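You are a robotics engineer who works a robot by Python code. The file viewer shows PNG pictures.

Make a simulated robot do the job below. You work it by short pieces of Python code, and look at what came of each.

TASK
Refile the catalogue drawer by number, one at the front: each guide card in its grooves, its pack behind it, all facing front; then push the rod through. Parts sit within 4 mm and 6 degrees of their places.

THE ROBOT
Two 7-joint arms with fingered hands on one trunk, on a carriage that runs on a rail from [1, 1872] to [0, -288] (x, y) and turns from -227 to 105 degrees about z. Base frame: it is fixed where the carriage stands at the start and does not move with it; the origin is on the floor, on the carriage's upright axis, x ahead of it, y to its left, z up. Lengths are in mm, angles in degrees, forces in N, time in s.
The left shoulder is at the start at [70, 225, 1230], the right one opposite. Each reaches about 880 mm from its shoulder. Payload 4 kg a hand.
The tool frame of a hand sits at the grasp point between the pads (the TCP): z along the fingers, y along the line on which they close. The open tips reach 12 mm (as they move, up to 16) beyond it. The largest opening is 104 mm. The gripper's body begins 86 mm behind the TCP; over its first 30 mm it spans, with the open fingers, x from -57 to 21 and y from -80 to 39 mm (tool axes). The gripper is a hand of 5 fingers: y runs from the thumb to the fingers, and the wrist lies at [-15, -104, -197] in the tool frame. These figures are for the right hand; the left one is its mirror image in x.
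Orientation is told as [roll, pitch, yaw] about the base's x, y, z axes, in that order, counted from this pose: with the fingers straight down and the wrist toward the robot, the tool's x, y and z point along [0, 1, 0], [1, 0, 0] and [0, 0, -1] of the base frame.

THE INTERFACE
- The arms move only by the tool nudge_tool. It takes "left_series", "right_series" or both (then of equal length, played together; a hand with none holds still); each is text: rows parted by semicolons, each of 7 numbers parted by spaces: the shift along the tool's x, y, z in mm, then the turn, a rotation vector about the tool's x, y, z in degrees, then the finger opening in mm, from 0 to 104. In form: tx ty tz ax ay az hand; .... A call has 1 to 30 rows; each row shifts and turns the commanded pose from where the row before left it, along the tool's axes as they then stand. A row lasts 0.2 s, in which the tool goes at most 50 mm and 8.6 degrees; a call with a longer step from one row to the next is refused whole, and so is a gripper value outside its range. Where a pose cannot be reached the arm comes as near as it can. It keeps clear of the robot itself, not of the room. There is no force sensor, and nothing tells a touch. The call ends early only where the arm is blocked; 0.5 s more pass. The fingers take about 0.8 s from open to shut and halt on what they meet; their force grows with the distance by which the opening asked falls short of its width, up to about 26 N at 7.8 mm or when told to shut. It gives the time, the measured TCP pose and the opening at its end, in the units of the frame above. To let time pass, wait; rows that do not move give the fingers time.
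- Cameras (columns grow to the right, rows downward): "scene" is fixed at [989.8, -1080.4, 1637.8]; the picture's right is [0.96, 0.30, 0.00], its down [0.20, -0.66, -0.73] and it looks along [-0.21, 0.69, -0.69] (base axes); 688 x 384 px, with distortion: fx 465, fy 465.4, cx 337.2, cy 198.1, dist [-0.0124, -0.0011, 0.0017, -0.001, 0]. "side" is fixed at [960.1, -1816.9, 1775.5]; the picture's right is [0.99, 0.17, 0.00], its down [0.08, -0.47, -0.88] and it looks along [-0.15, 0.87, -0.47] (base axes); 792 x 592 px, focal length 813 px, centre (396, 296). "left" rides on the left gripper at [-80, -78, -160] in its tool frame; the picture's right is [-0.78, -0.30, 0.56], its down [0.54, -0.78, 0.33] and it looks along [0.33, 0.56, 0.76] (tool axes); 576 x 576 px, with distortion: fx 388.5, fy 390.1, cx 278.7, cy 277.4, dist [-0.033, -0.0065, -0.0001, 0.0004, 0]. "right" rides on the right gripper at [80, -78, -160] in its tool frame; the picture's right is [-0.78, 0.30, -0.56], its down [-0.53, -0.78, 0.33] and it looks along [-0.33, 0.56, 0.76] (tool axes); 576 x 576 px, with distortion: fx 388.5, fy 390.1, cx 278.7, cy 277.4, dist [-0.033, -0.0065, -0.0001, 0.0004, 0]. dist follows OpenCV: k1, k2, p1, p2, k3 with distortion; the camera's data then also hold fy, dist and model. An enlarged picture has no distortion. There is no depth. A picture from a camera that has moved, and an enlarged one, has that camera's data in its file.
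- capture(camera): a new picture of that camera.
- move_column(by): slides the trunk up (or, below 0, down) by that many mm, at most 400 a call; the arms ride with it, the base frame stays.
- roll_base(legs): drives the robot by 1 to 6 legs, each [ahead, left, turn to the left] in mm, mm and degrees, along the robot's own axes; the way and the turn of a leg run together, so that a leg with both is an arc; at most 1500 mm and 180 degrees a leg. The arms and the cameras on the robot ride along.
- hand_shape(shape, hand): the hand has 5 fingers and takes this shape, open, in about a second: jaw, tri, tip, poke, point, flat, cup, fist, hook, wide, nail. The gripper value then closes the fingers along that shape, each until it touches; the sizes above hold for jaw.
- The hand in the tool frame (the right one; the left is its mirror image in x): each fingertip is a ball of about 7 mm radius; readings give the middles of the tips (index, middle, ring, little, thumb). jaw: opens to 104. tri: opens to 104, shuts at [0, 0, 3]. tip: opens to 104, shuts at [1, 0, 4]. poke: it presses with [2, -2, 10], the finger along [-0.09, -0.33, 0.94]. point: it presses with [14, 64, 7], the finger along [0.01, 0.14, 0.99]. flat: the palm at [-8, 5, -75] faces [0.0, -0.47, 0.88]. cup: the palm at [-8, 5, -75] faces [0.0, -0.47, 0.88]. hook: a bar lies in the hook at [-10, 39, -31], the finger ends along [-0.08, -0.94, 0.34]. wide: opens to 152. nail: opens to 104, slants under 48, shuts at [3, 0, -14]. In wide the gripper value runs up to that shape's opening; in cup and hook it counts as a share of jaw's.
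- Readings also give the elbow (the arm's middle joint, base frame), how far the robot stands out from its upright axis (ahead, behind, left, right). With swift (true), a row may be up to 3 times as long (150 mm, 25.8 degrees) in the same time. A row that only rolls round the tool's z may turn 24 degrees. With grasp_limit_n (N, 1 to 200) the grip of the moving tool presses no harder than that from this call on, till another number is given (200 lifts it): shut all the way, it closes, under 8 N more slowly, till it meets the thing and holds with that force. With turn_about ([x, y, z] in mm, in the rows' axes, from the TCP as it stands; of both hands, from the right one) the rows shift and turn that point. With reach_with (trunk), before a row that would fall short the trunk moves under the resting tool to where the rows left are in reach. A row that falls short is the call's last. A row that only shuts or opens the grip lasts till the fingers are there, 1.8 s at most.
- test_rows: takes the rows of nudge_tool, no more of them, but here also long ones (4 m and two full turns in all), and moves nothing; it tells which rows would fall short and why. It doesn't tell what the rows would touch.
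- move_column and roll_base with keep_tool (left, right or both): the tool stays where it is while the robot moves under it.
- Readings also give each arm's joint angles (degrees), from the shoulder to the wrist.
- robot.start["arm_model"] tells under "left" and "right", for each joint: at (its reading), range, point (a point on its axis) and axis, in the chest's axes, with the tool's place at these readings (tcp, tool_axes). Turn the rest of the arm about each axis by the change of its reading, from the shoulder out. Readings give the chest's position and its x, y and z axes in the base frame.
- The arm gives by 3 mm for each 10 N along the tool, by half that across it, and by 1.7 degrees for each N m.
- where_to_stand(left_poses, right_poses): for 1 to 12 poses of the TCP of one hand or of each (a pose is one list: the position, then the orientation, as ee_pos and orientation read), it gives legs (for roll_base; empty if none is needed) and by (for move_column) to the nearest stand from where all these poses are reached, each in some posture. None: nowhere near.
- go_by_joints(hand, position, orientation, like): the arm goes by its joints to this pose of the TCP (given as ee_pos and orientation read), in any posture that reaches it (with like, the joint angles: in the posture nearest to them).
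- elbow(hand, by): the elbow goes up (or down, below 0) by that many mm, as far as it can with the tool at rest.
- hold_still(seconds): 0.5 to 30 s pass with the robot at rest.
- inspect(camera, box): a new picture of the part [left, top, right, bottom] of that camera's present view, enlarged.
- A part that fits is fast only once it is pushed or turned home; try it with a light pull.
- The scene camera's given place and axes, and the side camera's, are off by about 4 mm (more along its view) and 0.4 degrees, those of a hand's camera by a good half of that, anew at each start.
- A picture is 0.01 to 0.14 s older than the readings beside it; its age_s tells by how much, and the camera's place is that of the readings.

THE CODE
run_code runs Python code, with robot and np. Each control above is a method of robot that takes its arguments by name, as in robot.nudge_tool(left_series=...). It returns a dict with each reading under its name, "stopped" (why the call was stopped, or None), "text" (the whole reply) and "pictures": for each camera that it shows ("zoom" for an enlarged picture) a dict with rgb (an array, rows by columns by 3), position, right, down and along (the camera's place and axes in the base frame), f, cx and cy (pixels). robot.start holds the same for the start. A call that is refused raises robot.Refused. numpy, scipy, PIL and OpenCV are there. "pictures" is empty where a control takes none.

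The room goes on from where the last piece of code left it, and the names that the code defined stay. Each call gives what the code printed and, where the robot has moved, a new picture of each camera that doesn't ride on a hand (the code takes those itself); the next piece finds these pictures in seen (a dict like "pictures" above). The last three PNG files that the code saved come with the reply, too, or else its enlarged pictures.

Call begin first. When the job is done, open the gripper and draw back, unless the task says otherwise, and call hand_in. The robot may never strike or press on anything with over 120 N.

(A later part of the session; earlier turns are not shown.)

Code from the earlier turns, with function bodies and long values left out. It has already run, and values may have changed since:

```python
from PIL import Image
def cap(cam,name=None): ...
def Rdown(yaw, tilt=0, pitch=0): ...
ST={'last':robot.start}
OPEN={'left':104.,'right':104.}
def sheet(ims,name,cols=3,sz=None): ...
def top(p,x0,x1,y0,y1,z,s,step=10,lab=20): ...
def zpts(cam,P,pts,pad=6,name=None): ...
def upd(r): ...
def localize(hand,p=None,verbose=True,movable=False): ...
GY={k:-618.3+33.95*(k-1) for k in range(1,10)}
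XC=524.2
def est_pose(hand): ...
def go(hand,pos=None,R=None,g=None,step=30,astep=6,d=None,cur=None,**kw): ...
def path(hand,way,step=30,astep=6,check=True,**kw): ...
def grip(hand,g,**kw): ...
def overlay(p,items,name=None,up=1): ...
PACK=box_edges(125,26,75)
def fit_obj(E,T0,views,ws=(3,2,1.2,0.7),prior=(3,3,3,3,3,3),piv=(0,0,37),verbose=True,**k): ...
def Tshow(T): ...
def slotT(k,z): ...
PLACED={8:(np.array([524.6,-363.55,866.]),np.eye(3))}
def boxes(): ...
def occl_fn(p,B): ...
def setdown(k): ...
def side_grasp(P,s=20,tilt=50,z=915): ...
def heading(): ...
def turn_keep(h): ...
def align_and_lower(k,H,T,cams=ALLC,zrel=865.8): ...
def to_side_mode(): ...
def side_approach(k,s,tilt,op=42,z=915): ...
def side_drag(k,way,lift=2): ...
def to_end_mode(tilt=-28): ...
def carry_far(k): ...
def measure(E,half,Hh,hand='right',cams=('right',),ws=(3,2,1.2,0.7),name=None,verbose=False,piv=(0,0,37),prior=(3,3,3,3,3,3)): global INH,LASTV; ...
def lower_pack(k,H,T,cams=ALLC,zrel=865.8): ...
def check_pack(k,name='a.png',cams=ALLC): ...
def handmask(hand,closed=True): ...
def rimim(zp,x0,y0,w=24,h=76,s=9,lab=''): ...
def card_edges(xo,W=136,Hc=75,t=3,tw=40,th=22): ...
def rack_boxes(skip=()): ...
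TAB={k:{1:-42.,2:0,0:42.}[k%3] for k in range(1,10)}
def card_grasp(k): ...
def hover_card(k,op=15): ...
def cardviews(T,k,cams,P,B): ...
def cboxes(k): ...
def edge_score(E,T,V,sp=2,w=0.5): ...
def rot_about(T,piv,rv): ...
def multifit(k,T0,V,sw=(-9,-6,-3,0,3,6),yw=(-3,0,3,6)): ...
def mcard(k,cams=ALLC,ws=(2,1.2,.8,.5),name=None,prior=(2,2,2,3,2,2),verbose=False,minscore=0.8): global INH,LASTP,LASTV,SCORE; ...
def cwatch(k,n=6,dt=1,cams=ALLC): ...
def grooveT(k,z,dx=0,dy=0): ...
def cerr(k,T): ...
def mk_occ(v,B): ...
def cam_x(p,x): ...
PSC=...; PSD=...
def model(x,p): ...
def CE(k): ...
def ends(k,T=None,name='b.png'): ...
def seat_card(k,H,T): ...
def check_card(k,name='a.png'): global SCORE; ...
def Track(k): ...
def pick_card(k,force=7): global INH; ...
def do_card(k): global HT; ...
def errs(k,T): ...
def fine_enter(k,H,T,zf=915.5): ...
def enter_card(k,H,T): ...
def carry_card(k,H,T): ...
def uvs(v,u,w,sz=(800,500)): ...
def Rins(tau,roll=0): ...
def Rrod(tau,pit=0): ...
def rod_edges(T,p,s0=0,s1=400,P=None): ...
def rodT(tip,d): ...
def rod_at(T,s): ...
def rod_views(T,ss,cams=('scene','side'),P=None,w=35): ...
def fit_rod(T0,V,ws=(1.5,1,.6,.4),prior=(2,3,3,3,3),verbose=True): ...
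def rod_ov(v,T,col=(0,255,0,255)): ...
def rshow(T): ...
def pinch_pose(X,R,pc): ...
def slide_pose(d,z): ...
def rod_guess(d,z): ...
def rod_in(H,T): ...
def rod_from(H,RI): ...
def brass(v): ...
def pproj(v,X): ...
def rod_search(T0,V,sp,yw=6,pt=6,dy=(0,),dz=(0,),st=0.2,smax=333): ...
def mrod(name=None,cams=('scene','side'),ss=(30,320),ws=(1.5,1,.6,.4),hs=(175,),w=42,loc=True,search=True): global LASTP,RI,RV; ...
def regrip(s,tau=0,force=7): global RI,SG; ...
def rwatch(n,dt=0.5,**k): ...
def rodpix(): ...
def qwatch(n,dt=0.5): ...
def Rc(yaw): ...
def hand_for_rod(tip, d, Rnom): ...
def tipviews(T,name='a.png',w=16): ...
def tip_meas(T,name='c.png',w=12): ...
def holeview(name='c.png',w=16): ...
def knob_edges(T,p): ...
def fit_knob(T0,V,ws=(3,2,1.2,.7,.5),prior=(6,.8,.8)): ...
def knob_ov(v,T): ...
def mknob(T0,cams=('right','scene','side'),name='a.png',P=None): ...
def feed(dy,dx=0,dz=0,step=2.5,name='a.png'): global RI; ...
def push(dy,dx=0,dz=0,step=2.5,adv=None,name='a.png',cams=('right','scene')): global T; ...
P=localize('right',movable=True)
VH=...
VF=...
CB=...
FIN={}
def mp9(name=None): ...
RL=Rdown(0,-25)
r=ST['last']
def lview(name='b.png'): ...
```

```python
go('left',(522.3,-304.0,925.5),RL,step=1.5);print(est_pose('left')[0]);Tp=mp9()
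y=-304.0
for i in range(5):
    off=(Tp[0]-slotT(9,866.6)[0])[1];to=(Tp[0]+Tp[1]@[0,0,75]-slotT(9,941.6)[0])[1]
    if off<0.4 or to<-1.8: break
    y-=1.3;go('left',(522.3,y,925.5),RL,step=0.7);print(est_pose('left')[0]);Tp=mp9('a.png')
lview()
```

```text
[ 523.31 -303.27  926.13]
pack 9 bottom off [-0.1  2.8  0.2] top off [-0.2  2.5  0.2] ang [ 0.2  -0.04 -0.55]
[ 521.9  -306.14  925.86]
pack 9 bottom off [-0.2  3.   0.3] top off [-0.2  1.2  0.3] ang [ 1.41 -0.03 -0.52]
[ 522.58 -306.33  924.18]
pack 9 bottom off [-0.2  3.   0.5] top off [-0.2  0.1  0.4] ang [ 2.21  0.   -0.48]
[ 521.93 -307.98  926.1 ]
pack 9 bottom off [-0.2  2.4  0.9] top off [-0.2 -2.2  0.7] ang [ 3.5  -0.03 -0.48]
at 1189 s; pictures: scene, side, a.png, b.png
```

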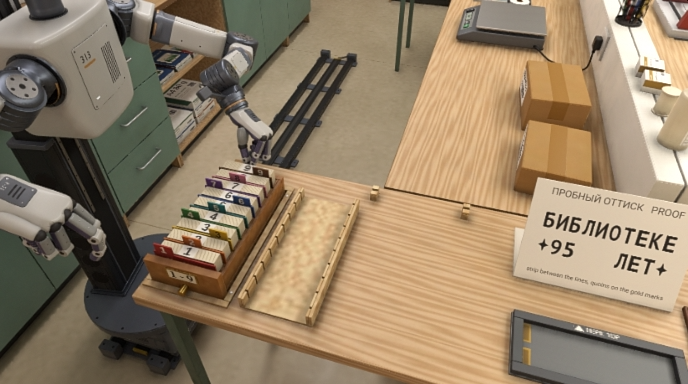

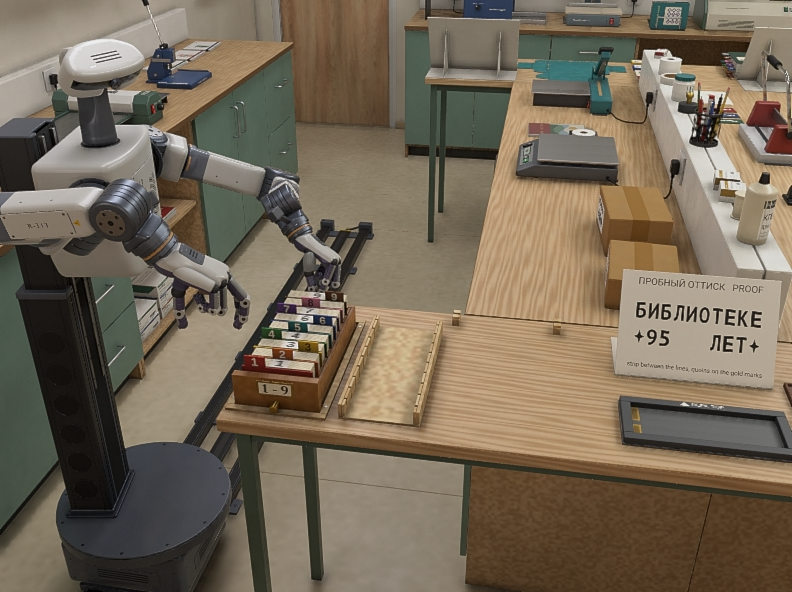

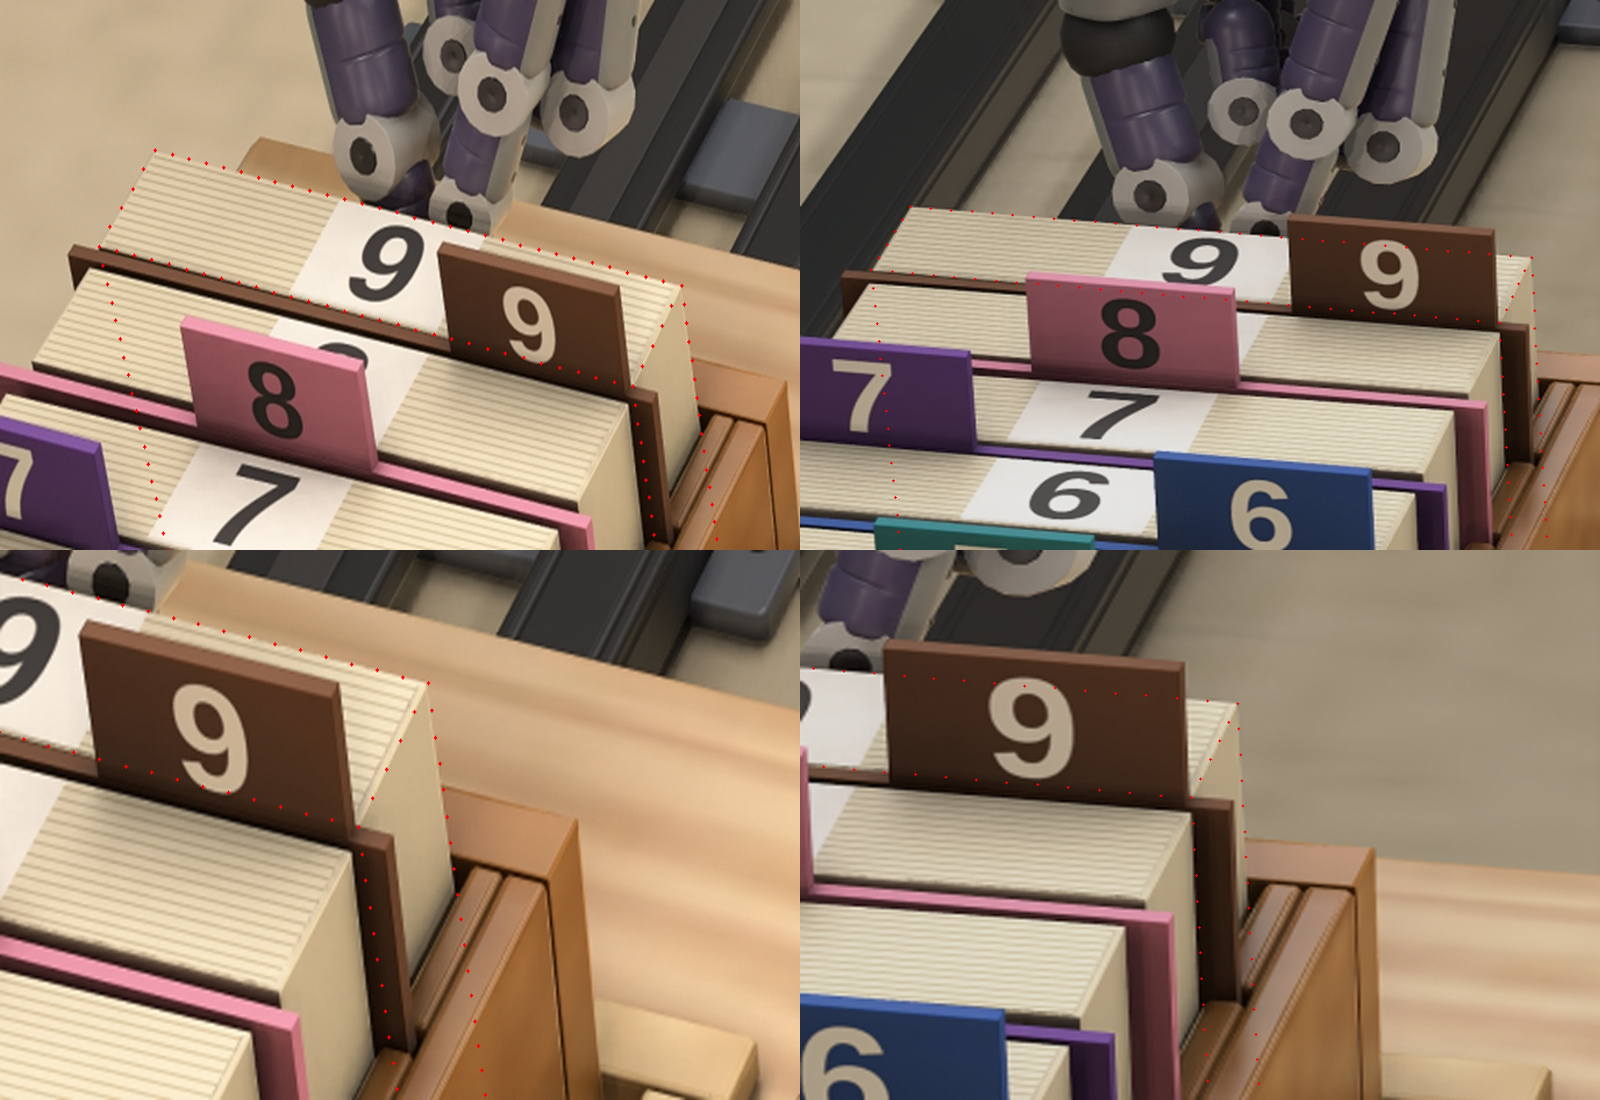

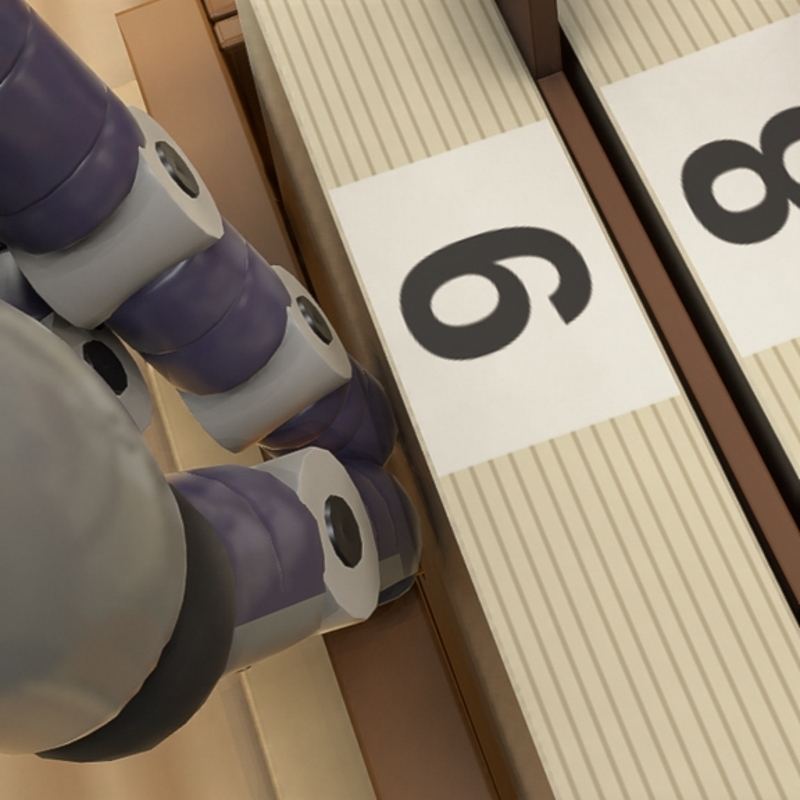

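```python
for i in range(4):
    off=(Tp[0]-slotT(9,866.6)[0])[1]
    if off<0.9: break
    y-=1.0;go('left',(522.3,y,925.0),RL,step=0.5);print(est_pose('left')[0],ST['last']['left_fingertips'][0]);Tp=mp9()
go('left',(522.3,-297,926),RL,step=1.2);upd(robot.hold_still(seconds=1));Tp=mp9('a.png');lview()
```

```text
[ 522.62 -308.32  924.46] [-2.2, 1.4, 4.0]
pack 9 bottom off [-0.1  2.3  0.9] top off [-0.2 -2.3  0.7] ang [ 3.53 -0.03 -0.55]
[ 521.93 -309.49  924.61] [-2.2, 1.4, 4.0]
pack 9 bottom off [-0.3  1.1  1. ] top off [-0.3 -3.3  0.9] ang [ 3.34 -0.02 -0.04]
[ 522.41 -310.95  925.74] [-1.7, 2.9, 3.9]
pack 9 bottom off [ 0.6 -0.1  1.9] top off [ 0.5 -7.5  1.6] ang [ 5.71 -0.05  0.01]
pack 9 bottom off [1.  1.7 2.2] top off [ 0.7 -7.3  1.7] ang [ 6.94 -0.21 -0.22]
at 1203 s; pictures: scene, side, a.png, b.png
```

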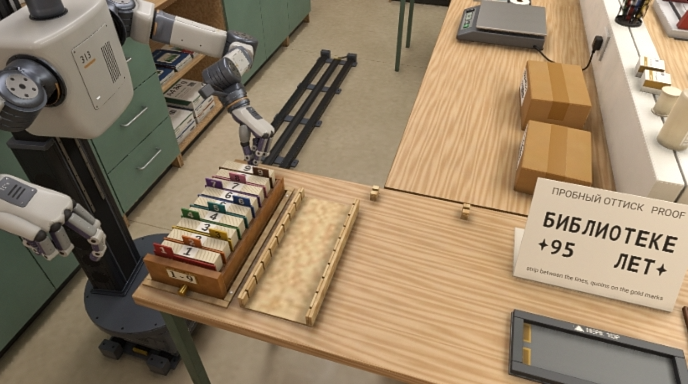

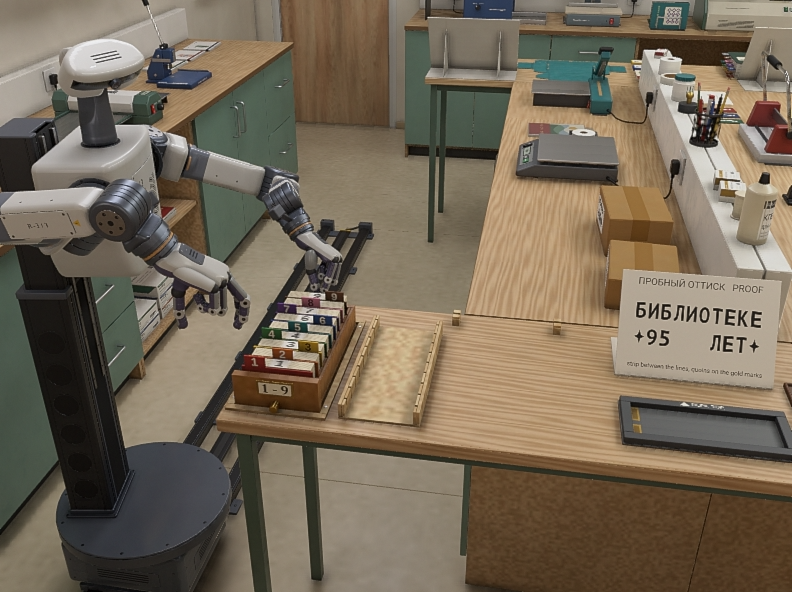

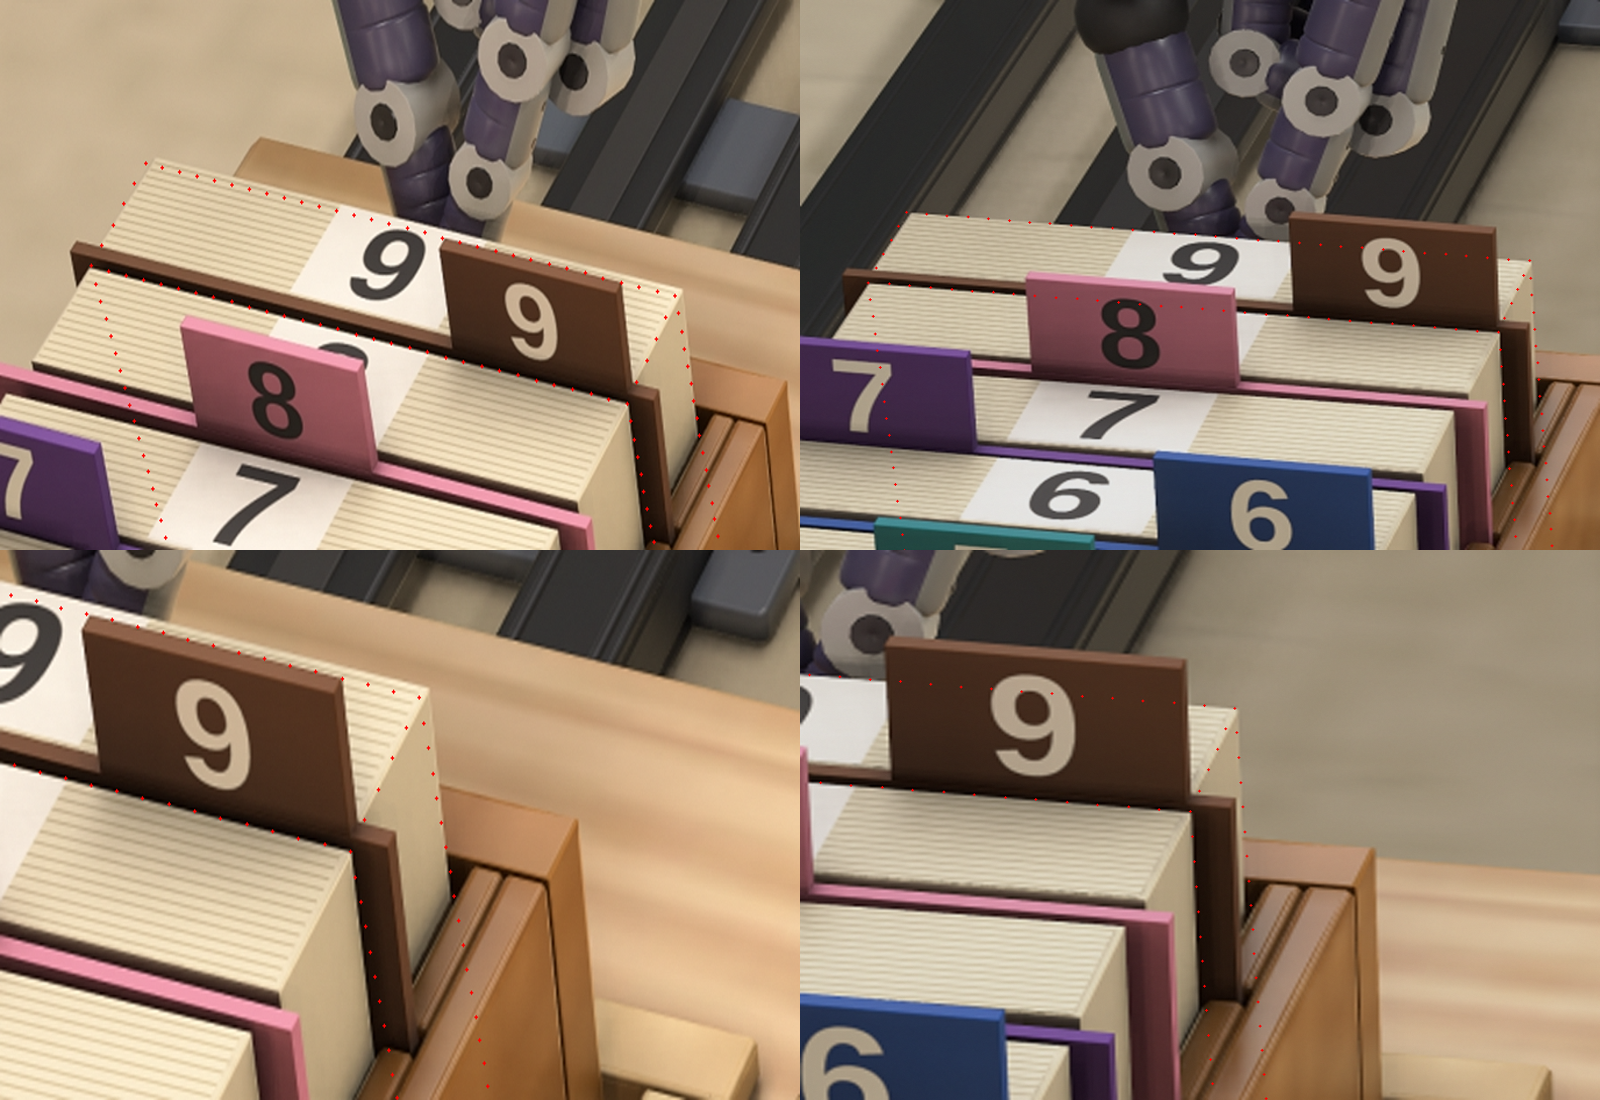

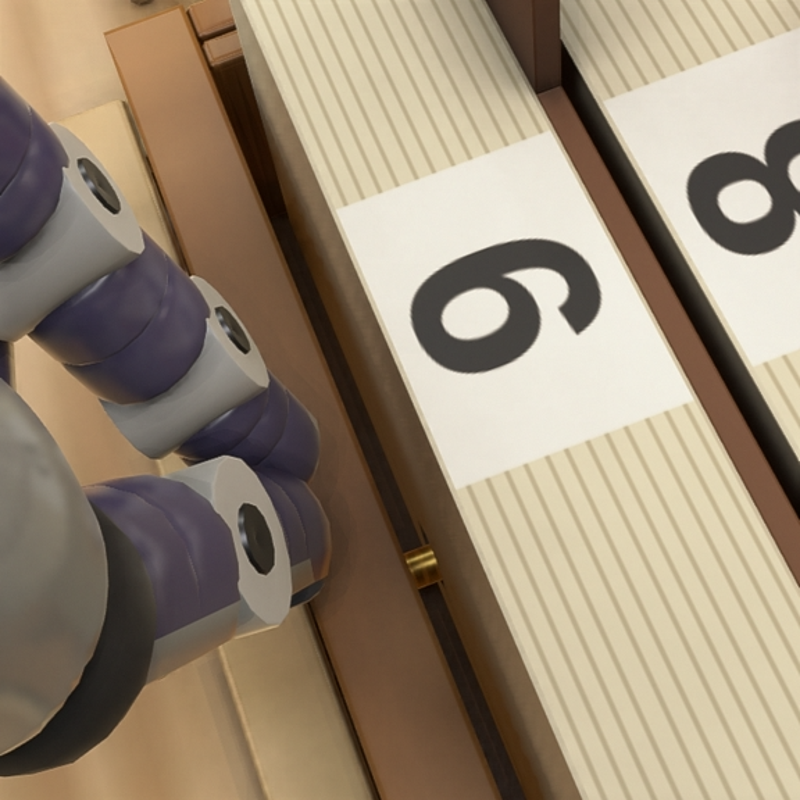

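```python
path('left',[((522,-275,935),RL,0,8),((522,-200,985),RL,0,15)])
PL=cap('left')
vb=zpts('left',PL,[(x,y,z) for x in(500,550) for y in(-320,-295) for z in(865,915)],pad=3);Image.fromarray(vb['rgb']).resize((700,700)).save('b.png')
PLACED[9]=(slotT(9,866.6)[0]+[0,-2.2,0],np.eye(3))
Tp=mp9('a.png')
V=rod_views(rodT((524.3,-304.4,877.2),(0,-1,0.002)),(335,),('scene','side'),w=25);T,x=fit_knob(rodT((524.3,-304.4,877.2),(0,-1,0.002)),V,prior=(6,.5,.5));print(rod_at(T,335.2))
holeview(w=20)
```

```text
pack 9 bottom off [0.1 2.1 0.3] top off [-0.1 -3.8  0.1] ang [ 4.56 -0.08 -1.  ]
[ 524.57 -639.97  877.84]
at 1211 s; pictures: scene, side, b.png, a.png, c.png
```

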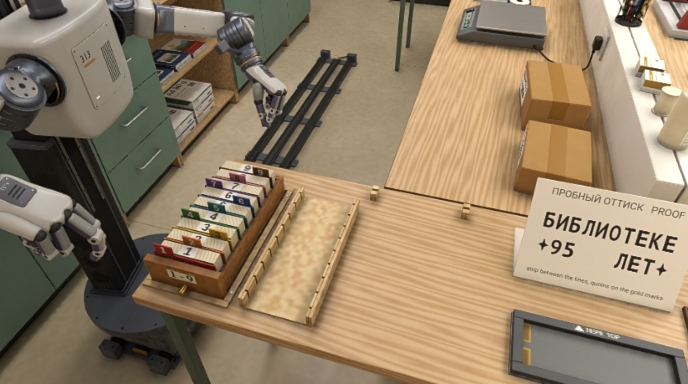

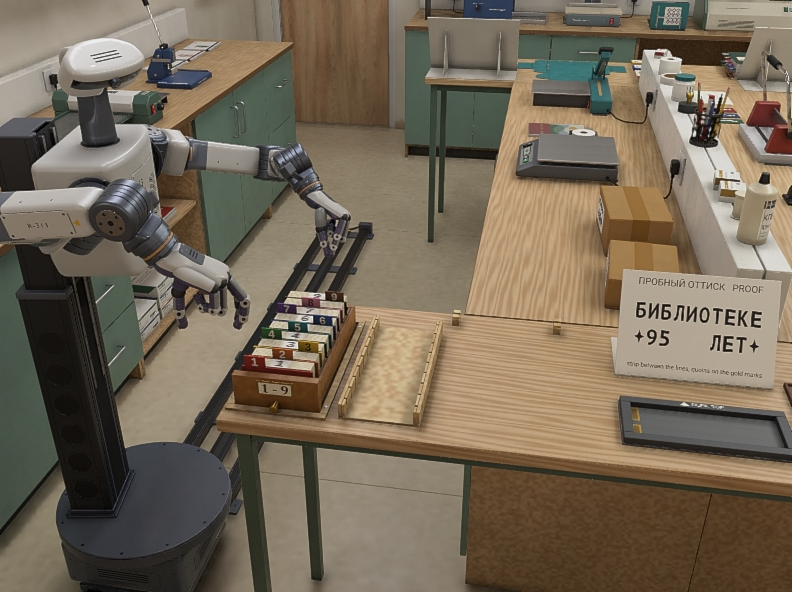

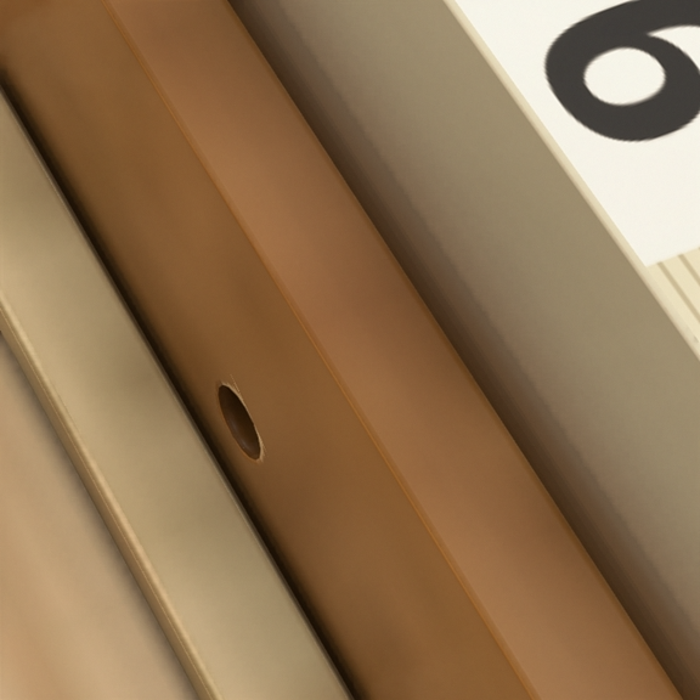

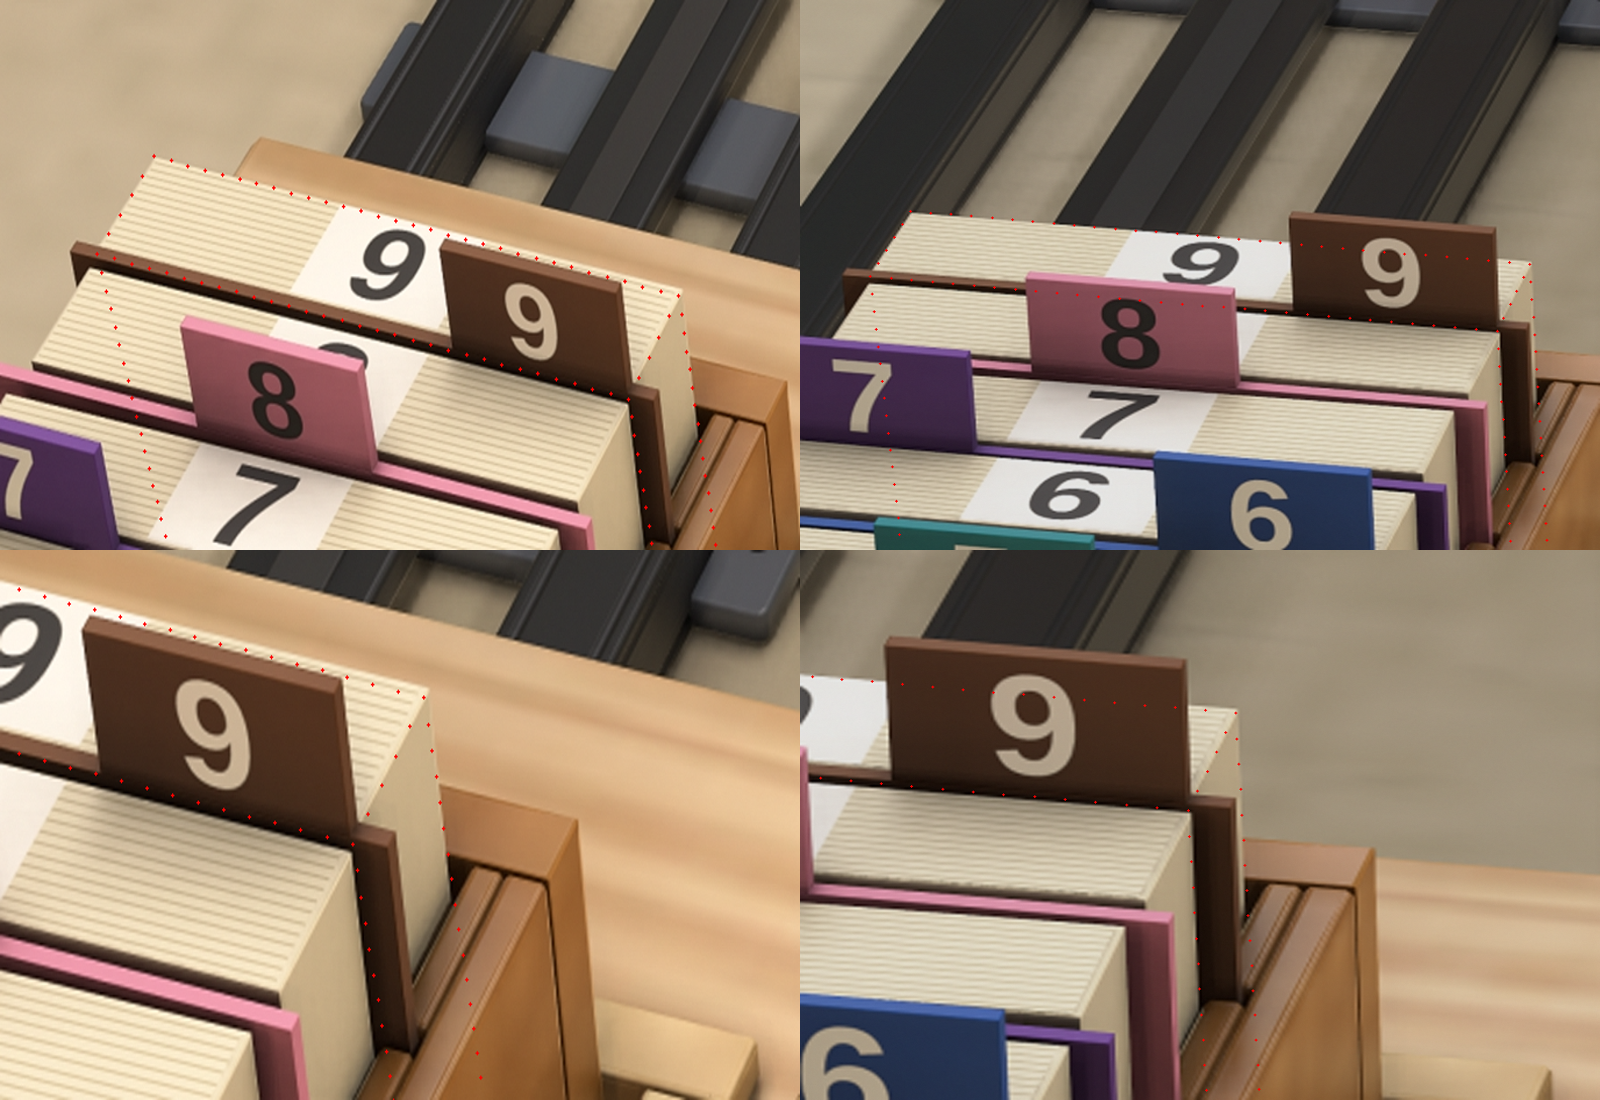

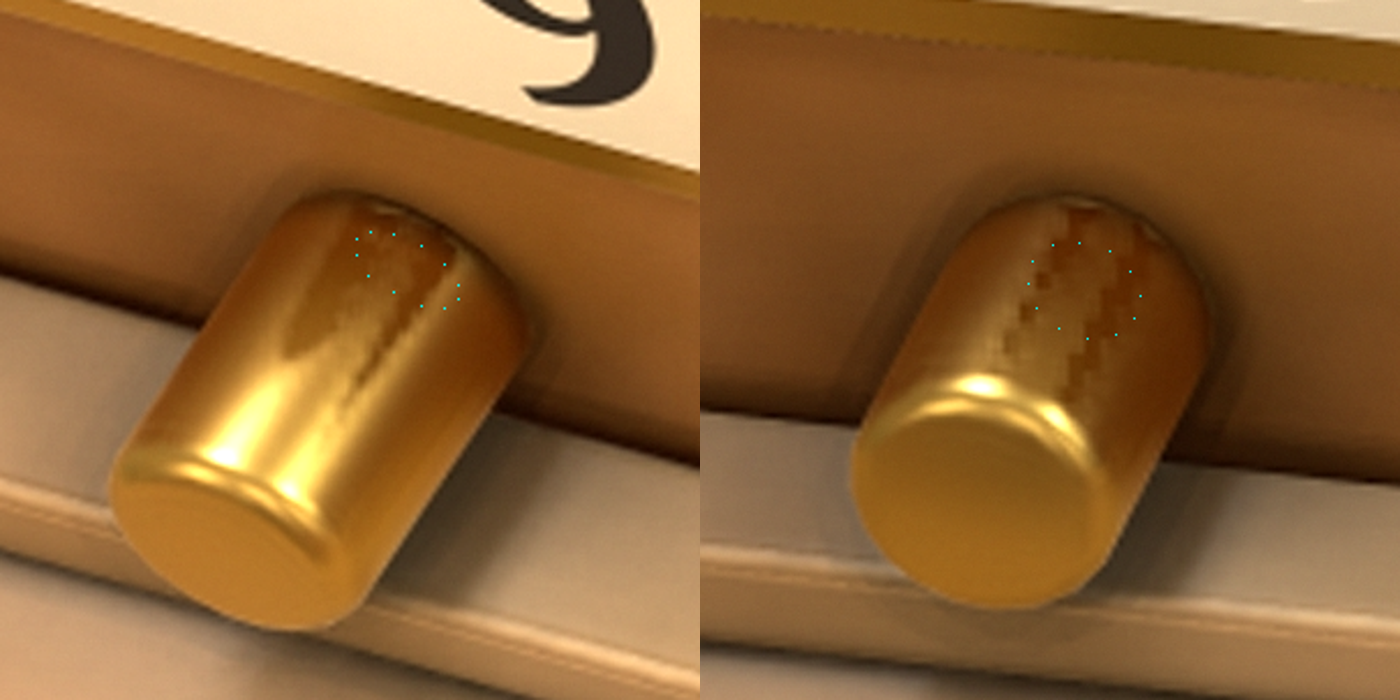

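```python
EB=[e for e in PACK if max(e[0][1],e[1][1])>5]
print(len(PACK),len(EB))
V=[zpts(c,PP,[(x,y,z) for x in(455,597) for y in(-350,-305) for z in(910,960)],pad=1) for c,PP in(('scene',PSC),('side',PSD))]
V+=[zpts(c,PP,[(x,y,z) for x in(575,597) for y in(-350,-305) for z in(905,945)],pad=1) for c,PP in(('scene',PSC),('side',PSD))]
PLACED.pop(9);B=boxes()+sum(CB.values(),[])
for v in V: v['occl']=occl_fn(v,B)
Tp=fit_obj(EB,(slotT(9,866.6)[0]+[0,-2.2,0],np.eye(3)),V,ws=(1.2,.8,.5),prior=(1,3,.4,2.5,.3,1.5),piv=(0,0,75));PLACED[9]=Tp
print('pack 9 bottom off',(Tp[0]-slotT(9,866.6)[0]).round(1),'top off',(Tp[0]+Tp[1]@[0,0,75]-slotT(9,941.6)[0]).round(1),'ang',Tshow(Tp)[3:])
sheet([overlay(v,[(EB,Tp,(255,0,0,255))]) for v in V],'a.png',2,(800,550))
path('left',[((440,-200,1010),Rdown(0,-10,15),0,15),((400,-255,990),Rdown(0,0,35),0,12)],astep=5)
PL=cap('left');print(PL['position'],ST['last']['left_elbow'])
vb=zpts('left',PL,[(461,y,z) for y in(-390,-300) for z in(900,950)],pad=3);Image.fromarray(vb['rgb']).resize((900,900)).save('b.png')
```

```text
12 8
fit n 190 inl 186 med 0.036 x [-0.19  0.2   0.18  0.16  0.05  0.  ] sd [0.08 0.16 0.14 0.44 0.07 0.1 ]
pack 9 bottom off [-0.2 -1.8  0.2] top off [-0.2 -2.   0.2] ang [0.16 0.05 0.  ]
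[ 427.3 -335.9 1163.7] [349.6, 60.9, 1145.8]
at 1218 s; pictures: scene, side, a.png, b.png
```

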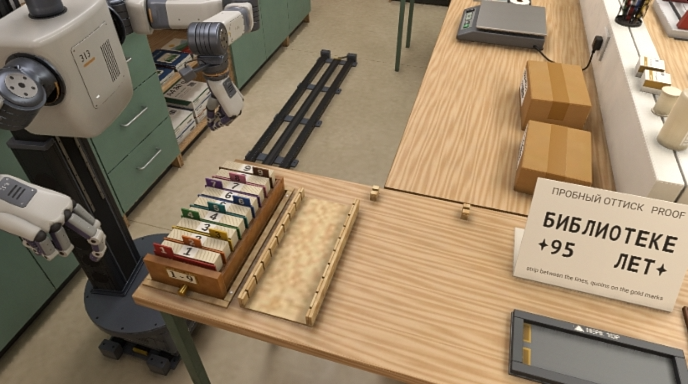

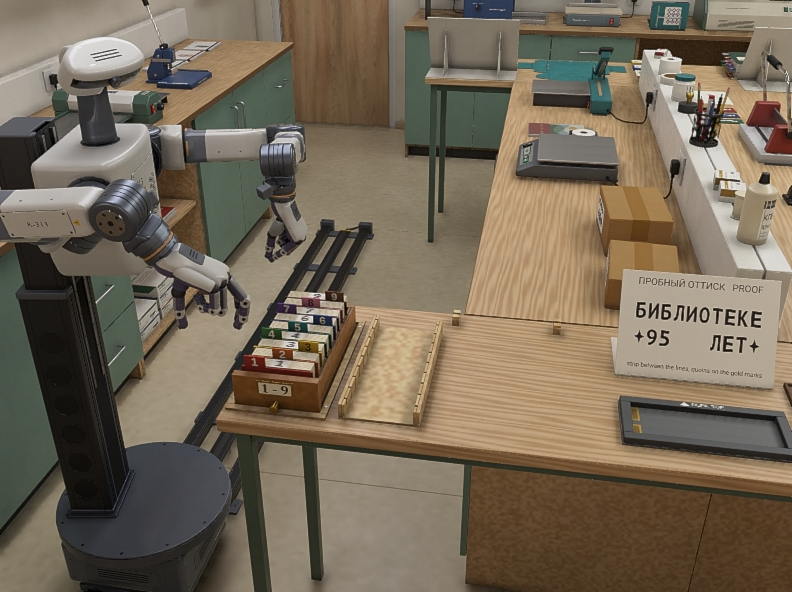

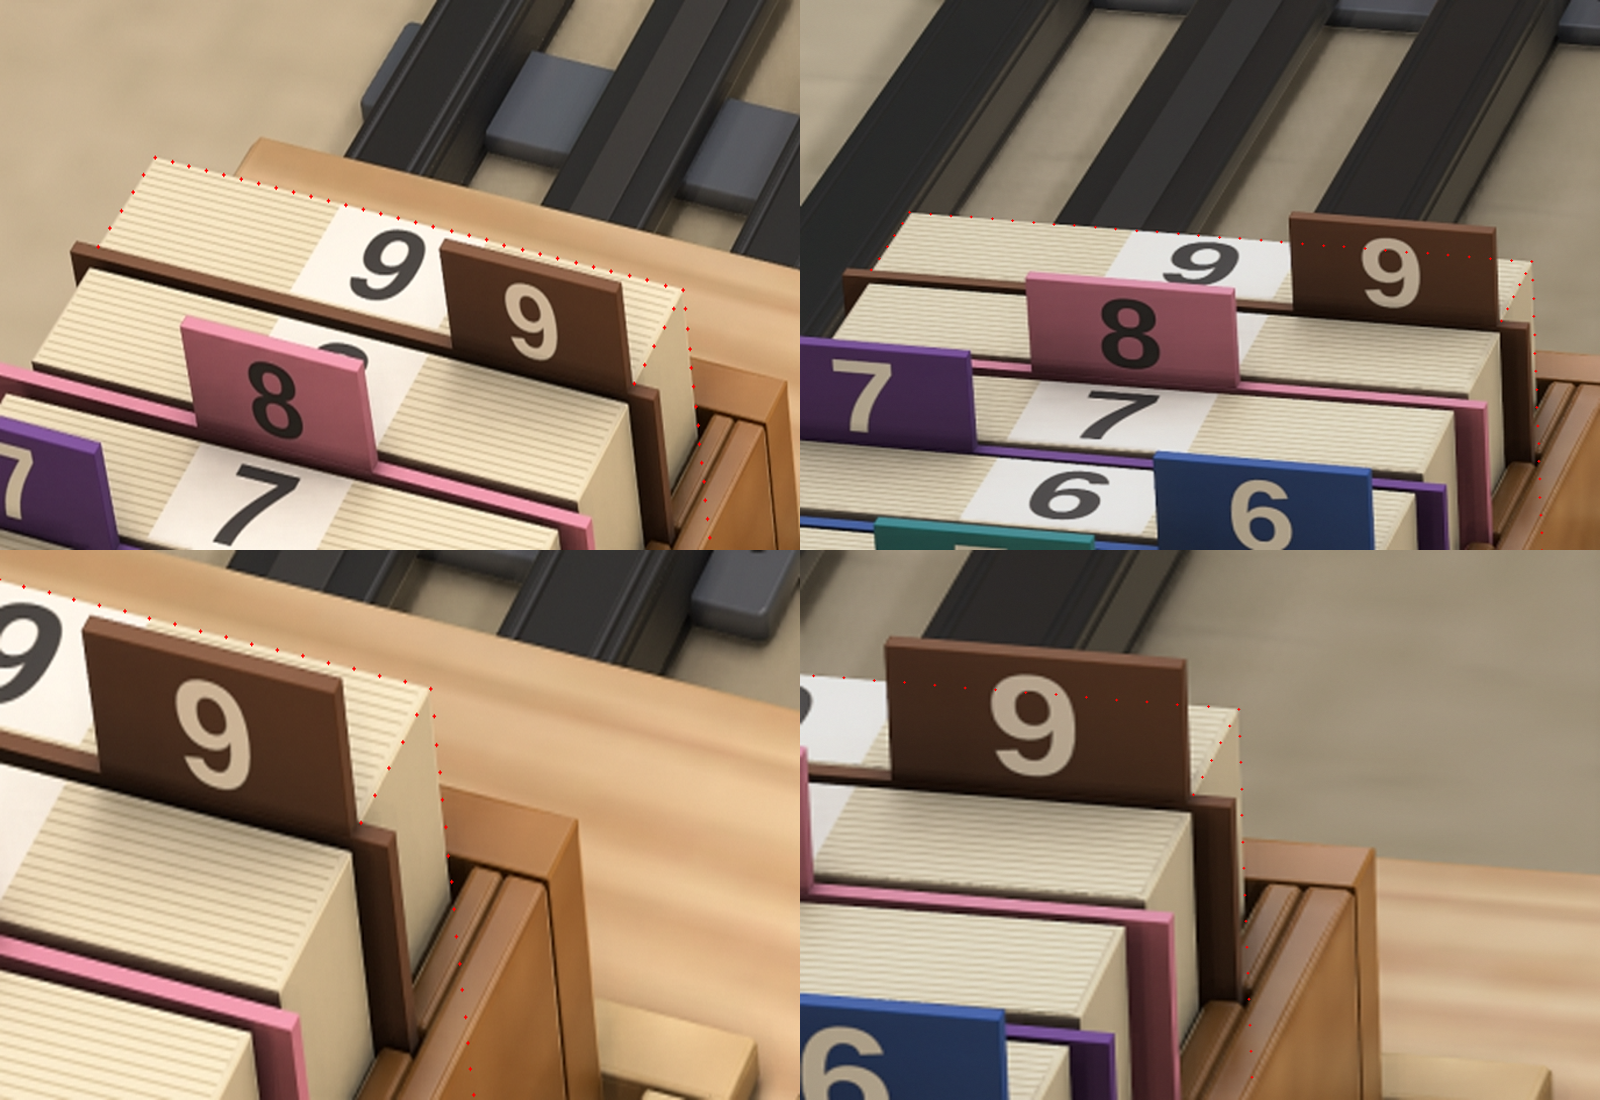

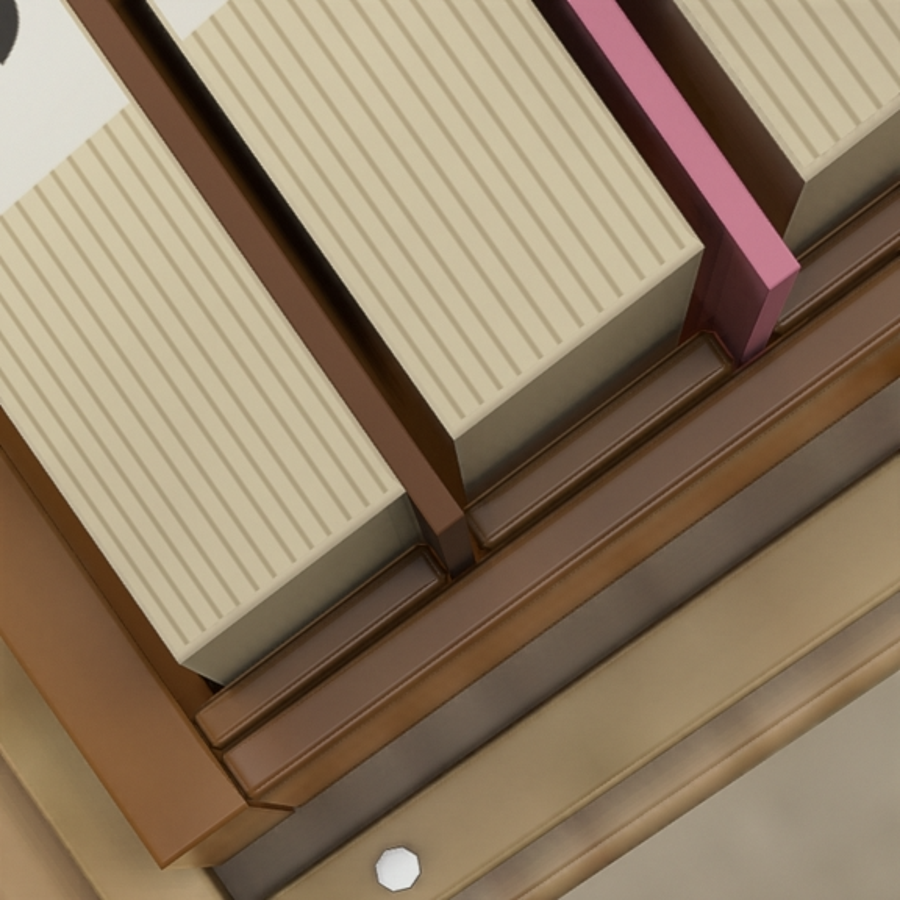

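```python
path('left',[((400,-150,1050),Rdown(0,0,15),60,20),((400,0,1130),Rdown(5),100,25)])
grip('right',104);upd(robot.hold_still(seconds=3))
r=ST['last'];print(r['left_ee_pos'],r['left_opening'],r['right_ee_pos'],r['right_opening'])
VF=[zpts(c,PP,[(x,y,z) for x in(450,600) for y in(y0,y1) for z in(905,965)],pad=1) for c,PP in(('scene',PSC),('side',PSD)) for y0,y1 in((-630,-510),(-530,-400),(-420,-300))]
for k in range(1,10):
    g=(k-1)//3;V=[dict(VF[g]),dict(VF[3+g])];B=cboxes(k)
    for v in V: v['occl']=occl_fn(v,B)
    Tc=fit_obj(CE(k),grooveT(k,866.6),V,ws=(1.2,.8,.5),piv=(0,0,75),prior=(2,2,2,.5,1,1),sp=2,verbose=False);SCORE=edge_score(CE(k),Tc,V);print('card',k,cerr(k,Tc))
sheet([zpts(c,PP,[(x,y,z) for x in(440,610) for y in(-670,-300) for z in(860,965)],pad=3)['rgb'] for c,PP in(('side',PSD),)],'a.png',1)
Image.fromarray(zpts('scene',PSC,[(x,y,z) for x in(420,1100) for y in(-680,-220) for z in(860,965)],pad=3)['rgb']).resize((1376,768),Image.BICUBIC).save('b.png')
```

```text
[399.9, 0.5, 1130.6] 95.0 [478.8, -780.2, 1131.8] 97.7
card 1 dx -0.05 dyL 0.29 dyR -0.15 zL 866.9 zR 867.0 swing 0.10 score 1.00
card 2 dx 0.71 dyL 0.21 dyR 0.23 zL 867.0 zR 866.9 swing -0.05 score 0.97
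card 3 dx -0.72 dyL 0.12 dyR -0.21 zL 866.9 zR 866.9 swing 0.06 score 1.00
card 4 dx 0.18 dyL 0.54 dyR 0.17 zL 866.7 zR 867.1 swing 0.06 score 1.00
card 5 dx 0.80 dyL 0.30 dyR 0.10 zL 866.8 zR 866.9 swing -0.06 score 0.97
card 6 dx 1.01 dyL 0.68 dyR 0.33 zL 866.5 zR 866.7 swing -0.05 score 0.99
card 7 dx 0.47 dyL 0.42 dyR -0.42 zL 866.6 zR 867.1 swing 0.19 score 0.99
card 8 dx -0.12 dyL 0.35 dyR -0.08 zL 866.6 zR 866.9 swing 0.02 score 0.98
card 9 dx 0.20 dyL 0.10 dyR -0.28 zL 866.7 zR 866.9 swing -0.17 score 0.99
at 1234 s; pictures: scene, side, a.png, b.png
```

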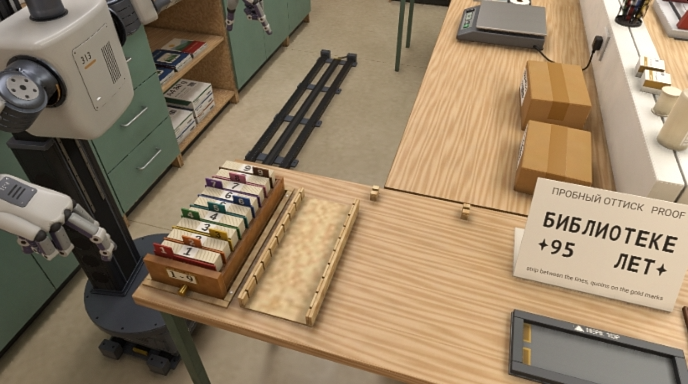

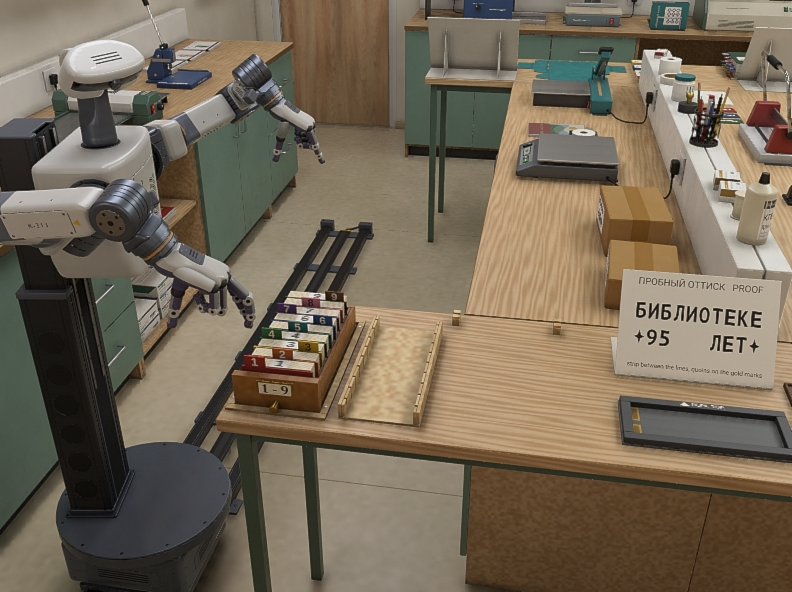

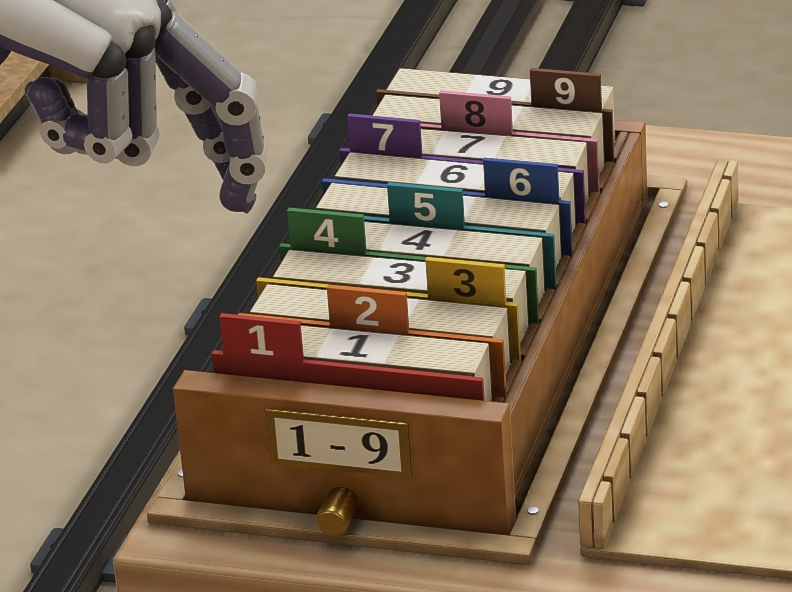

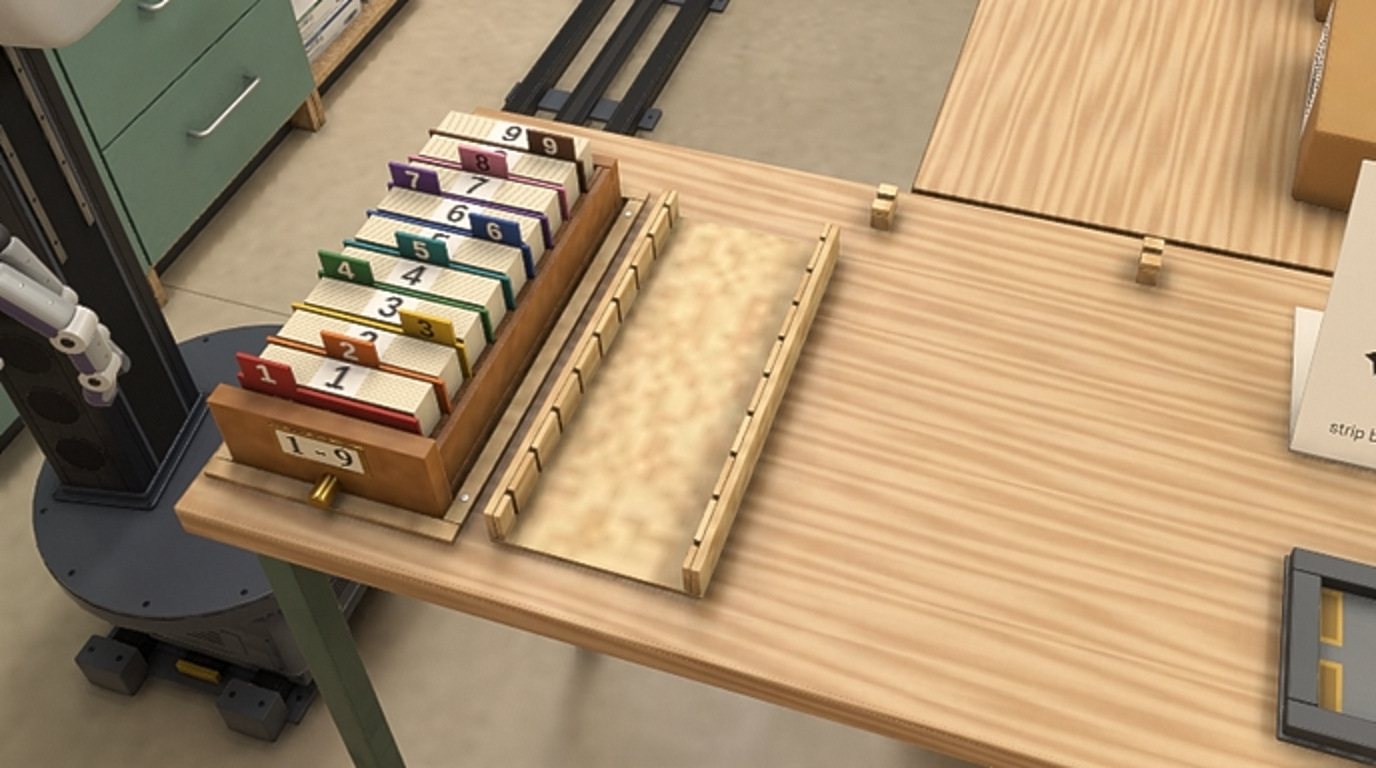

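Request:
hand_in()

```text
Handed in.
```

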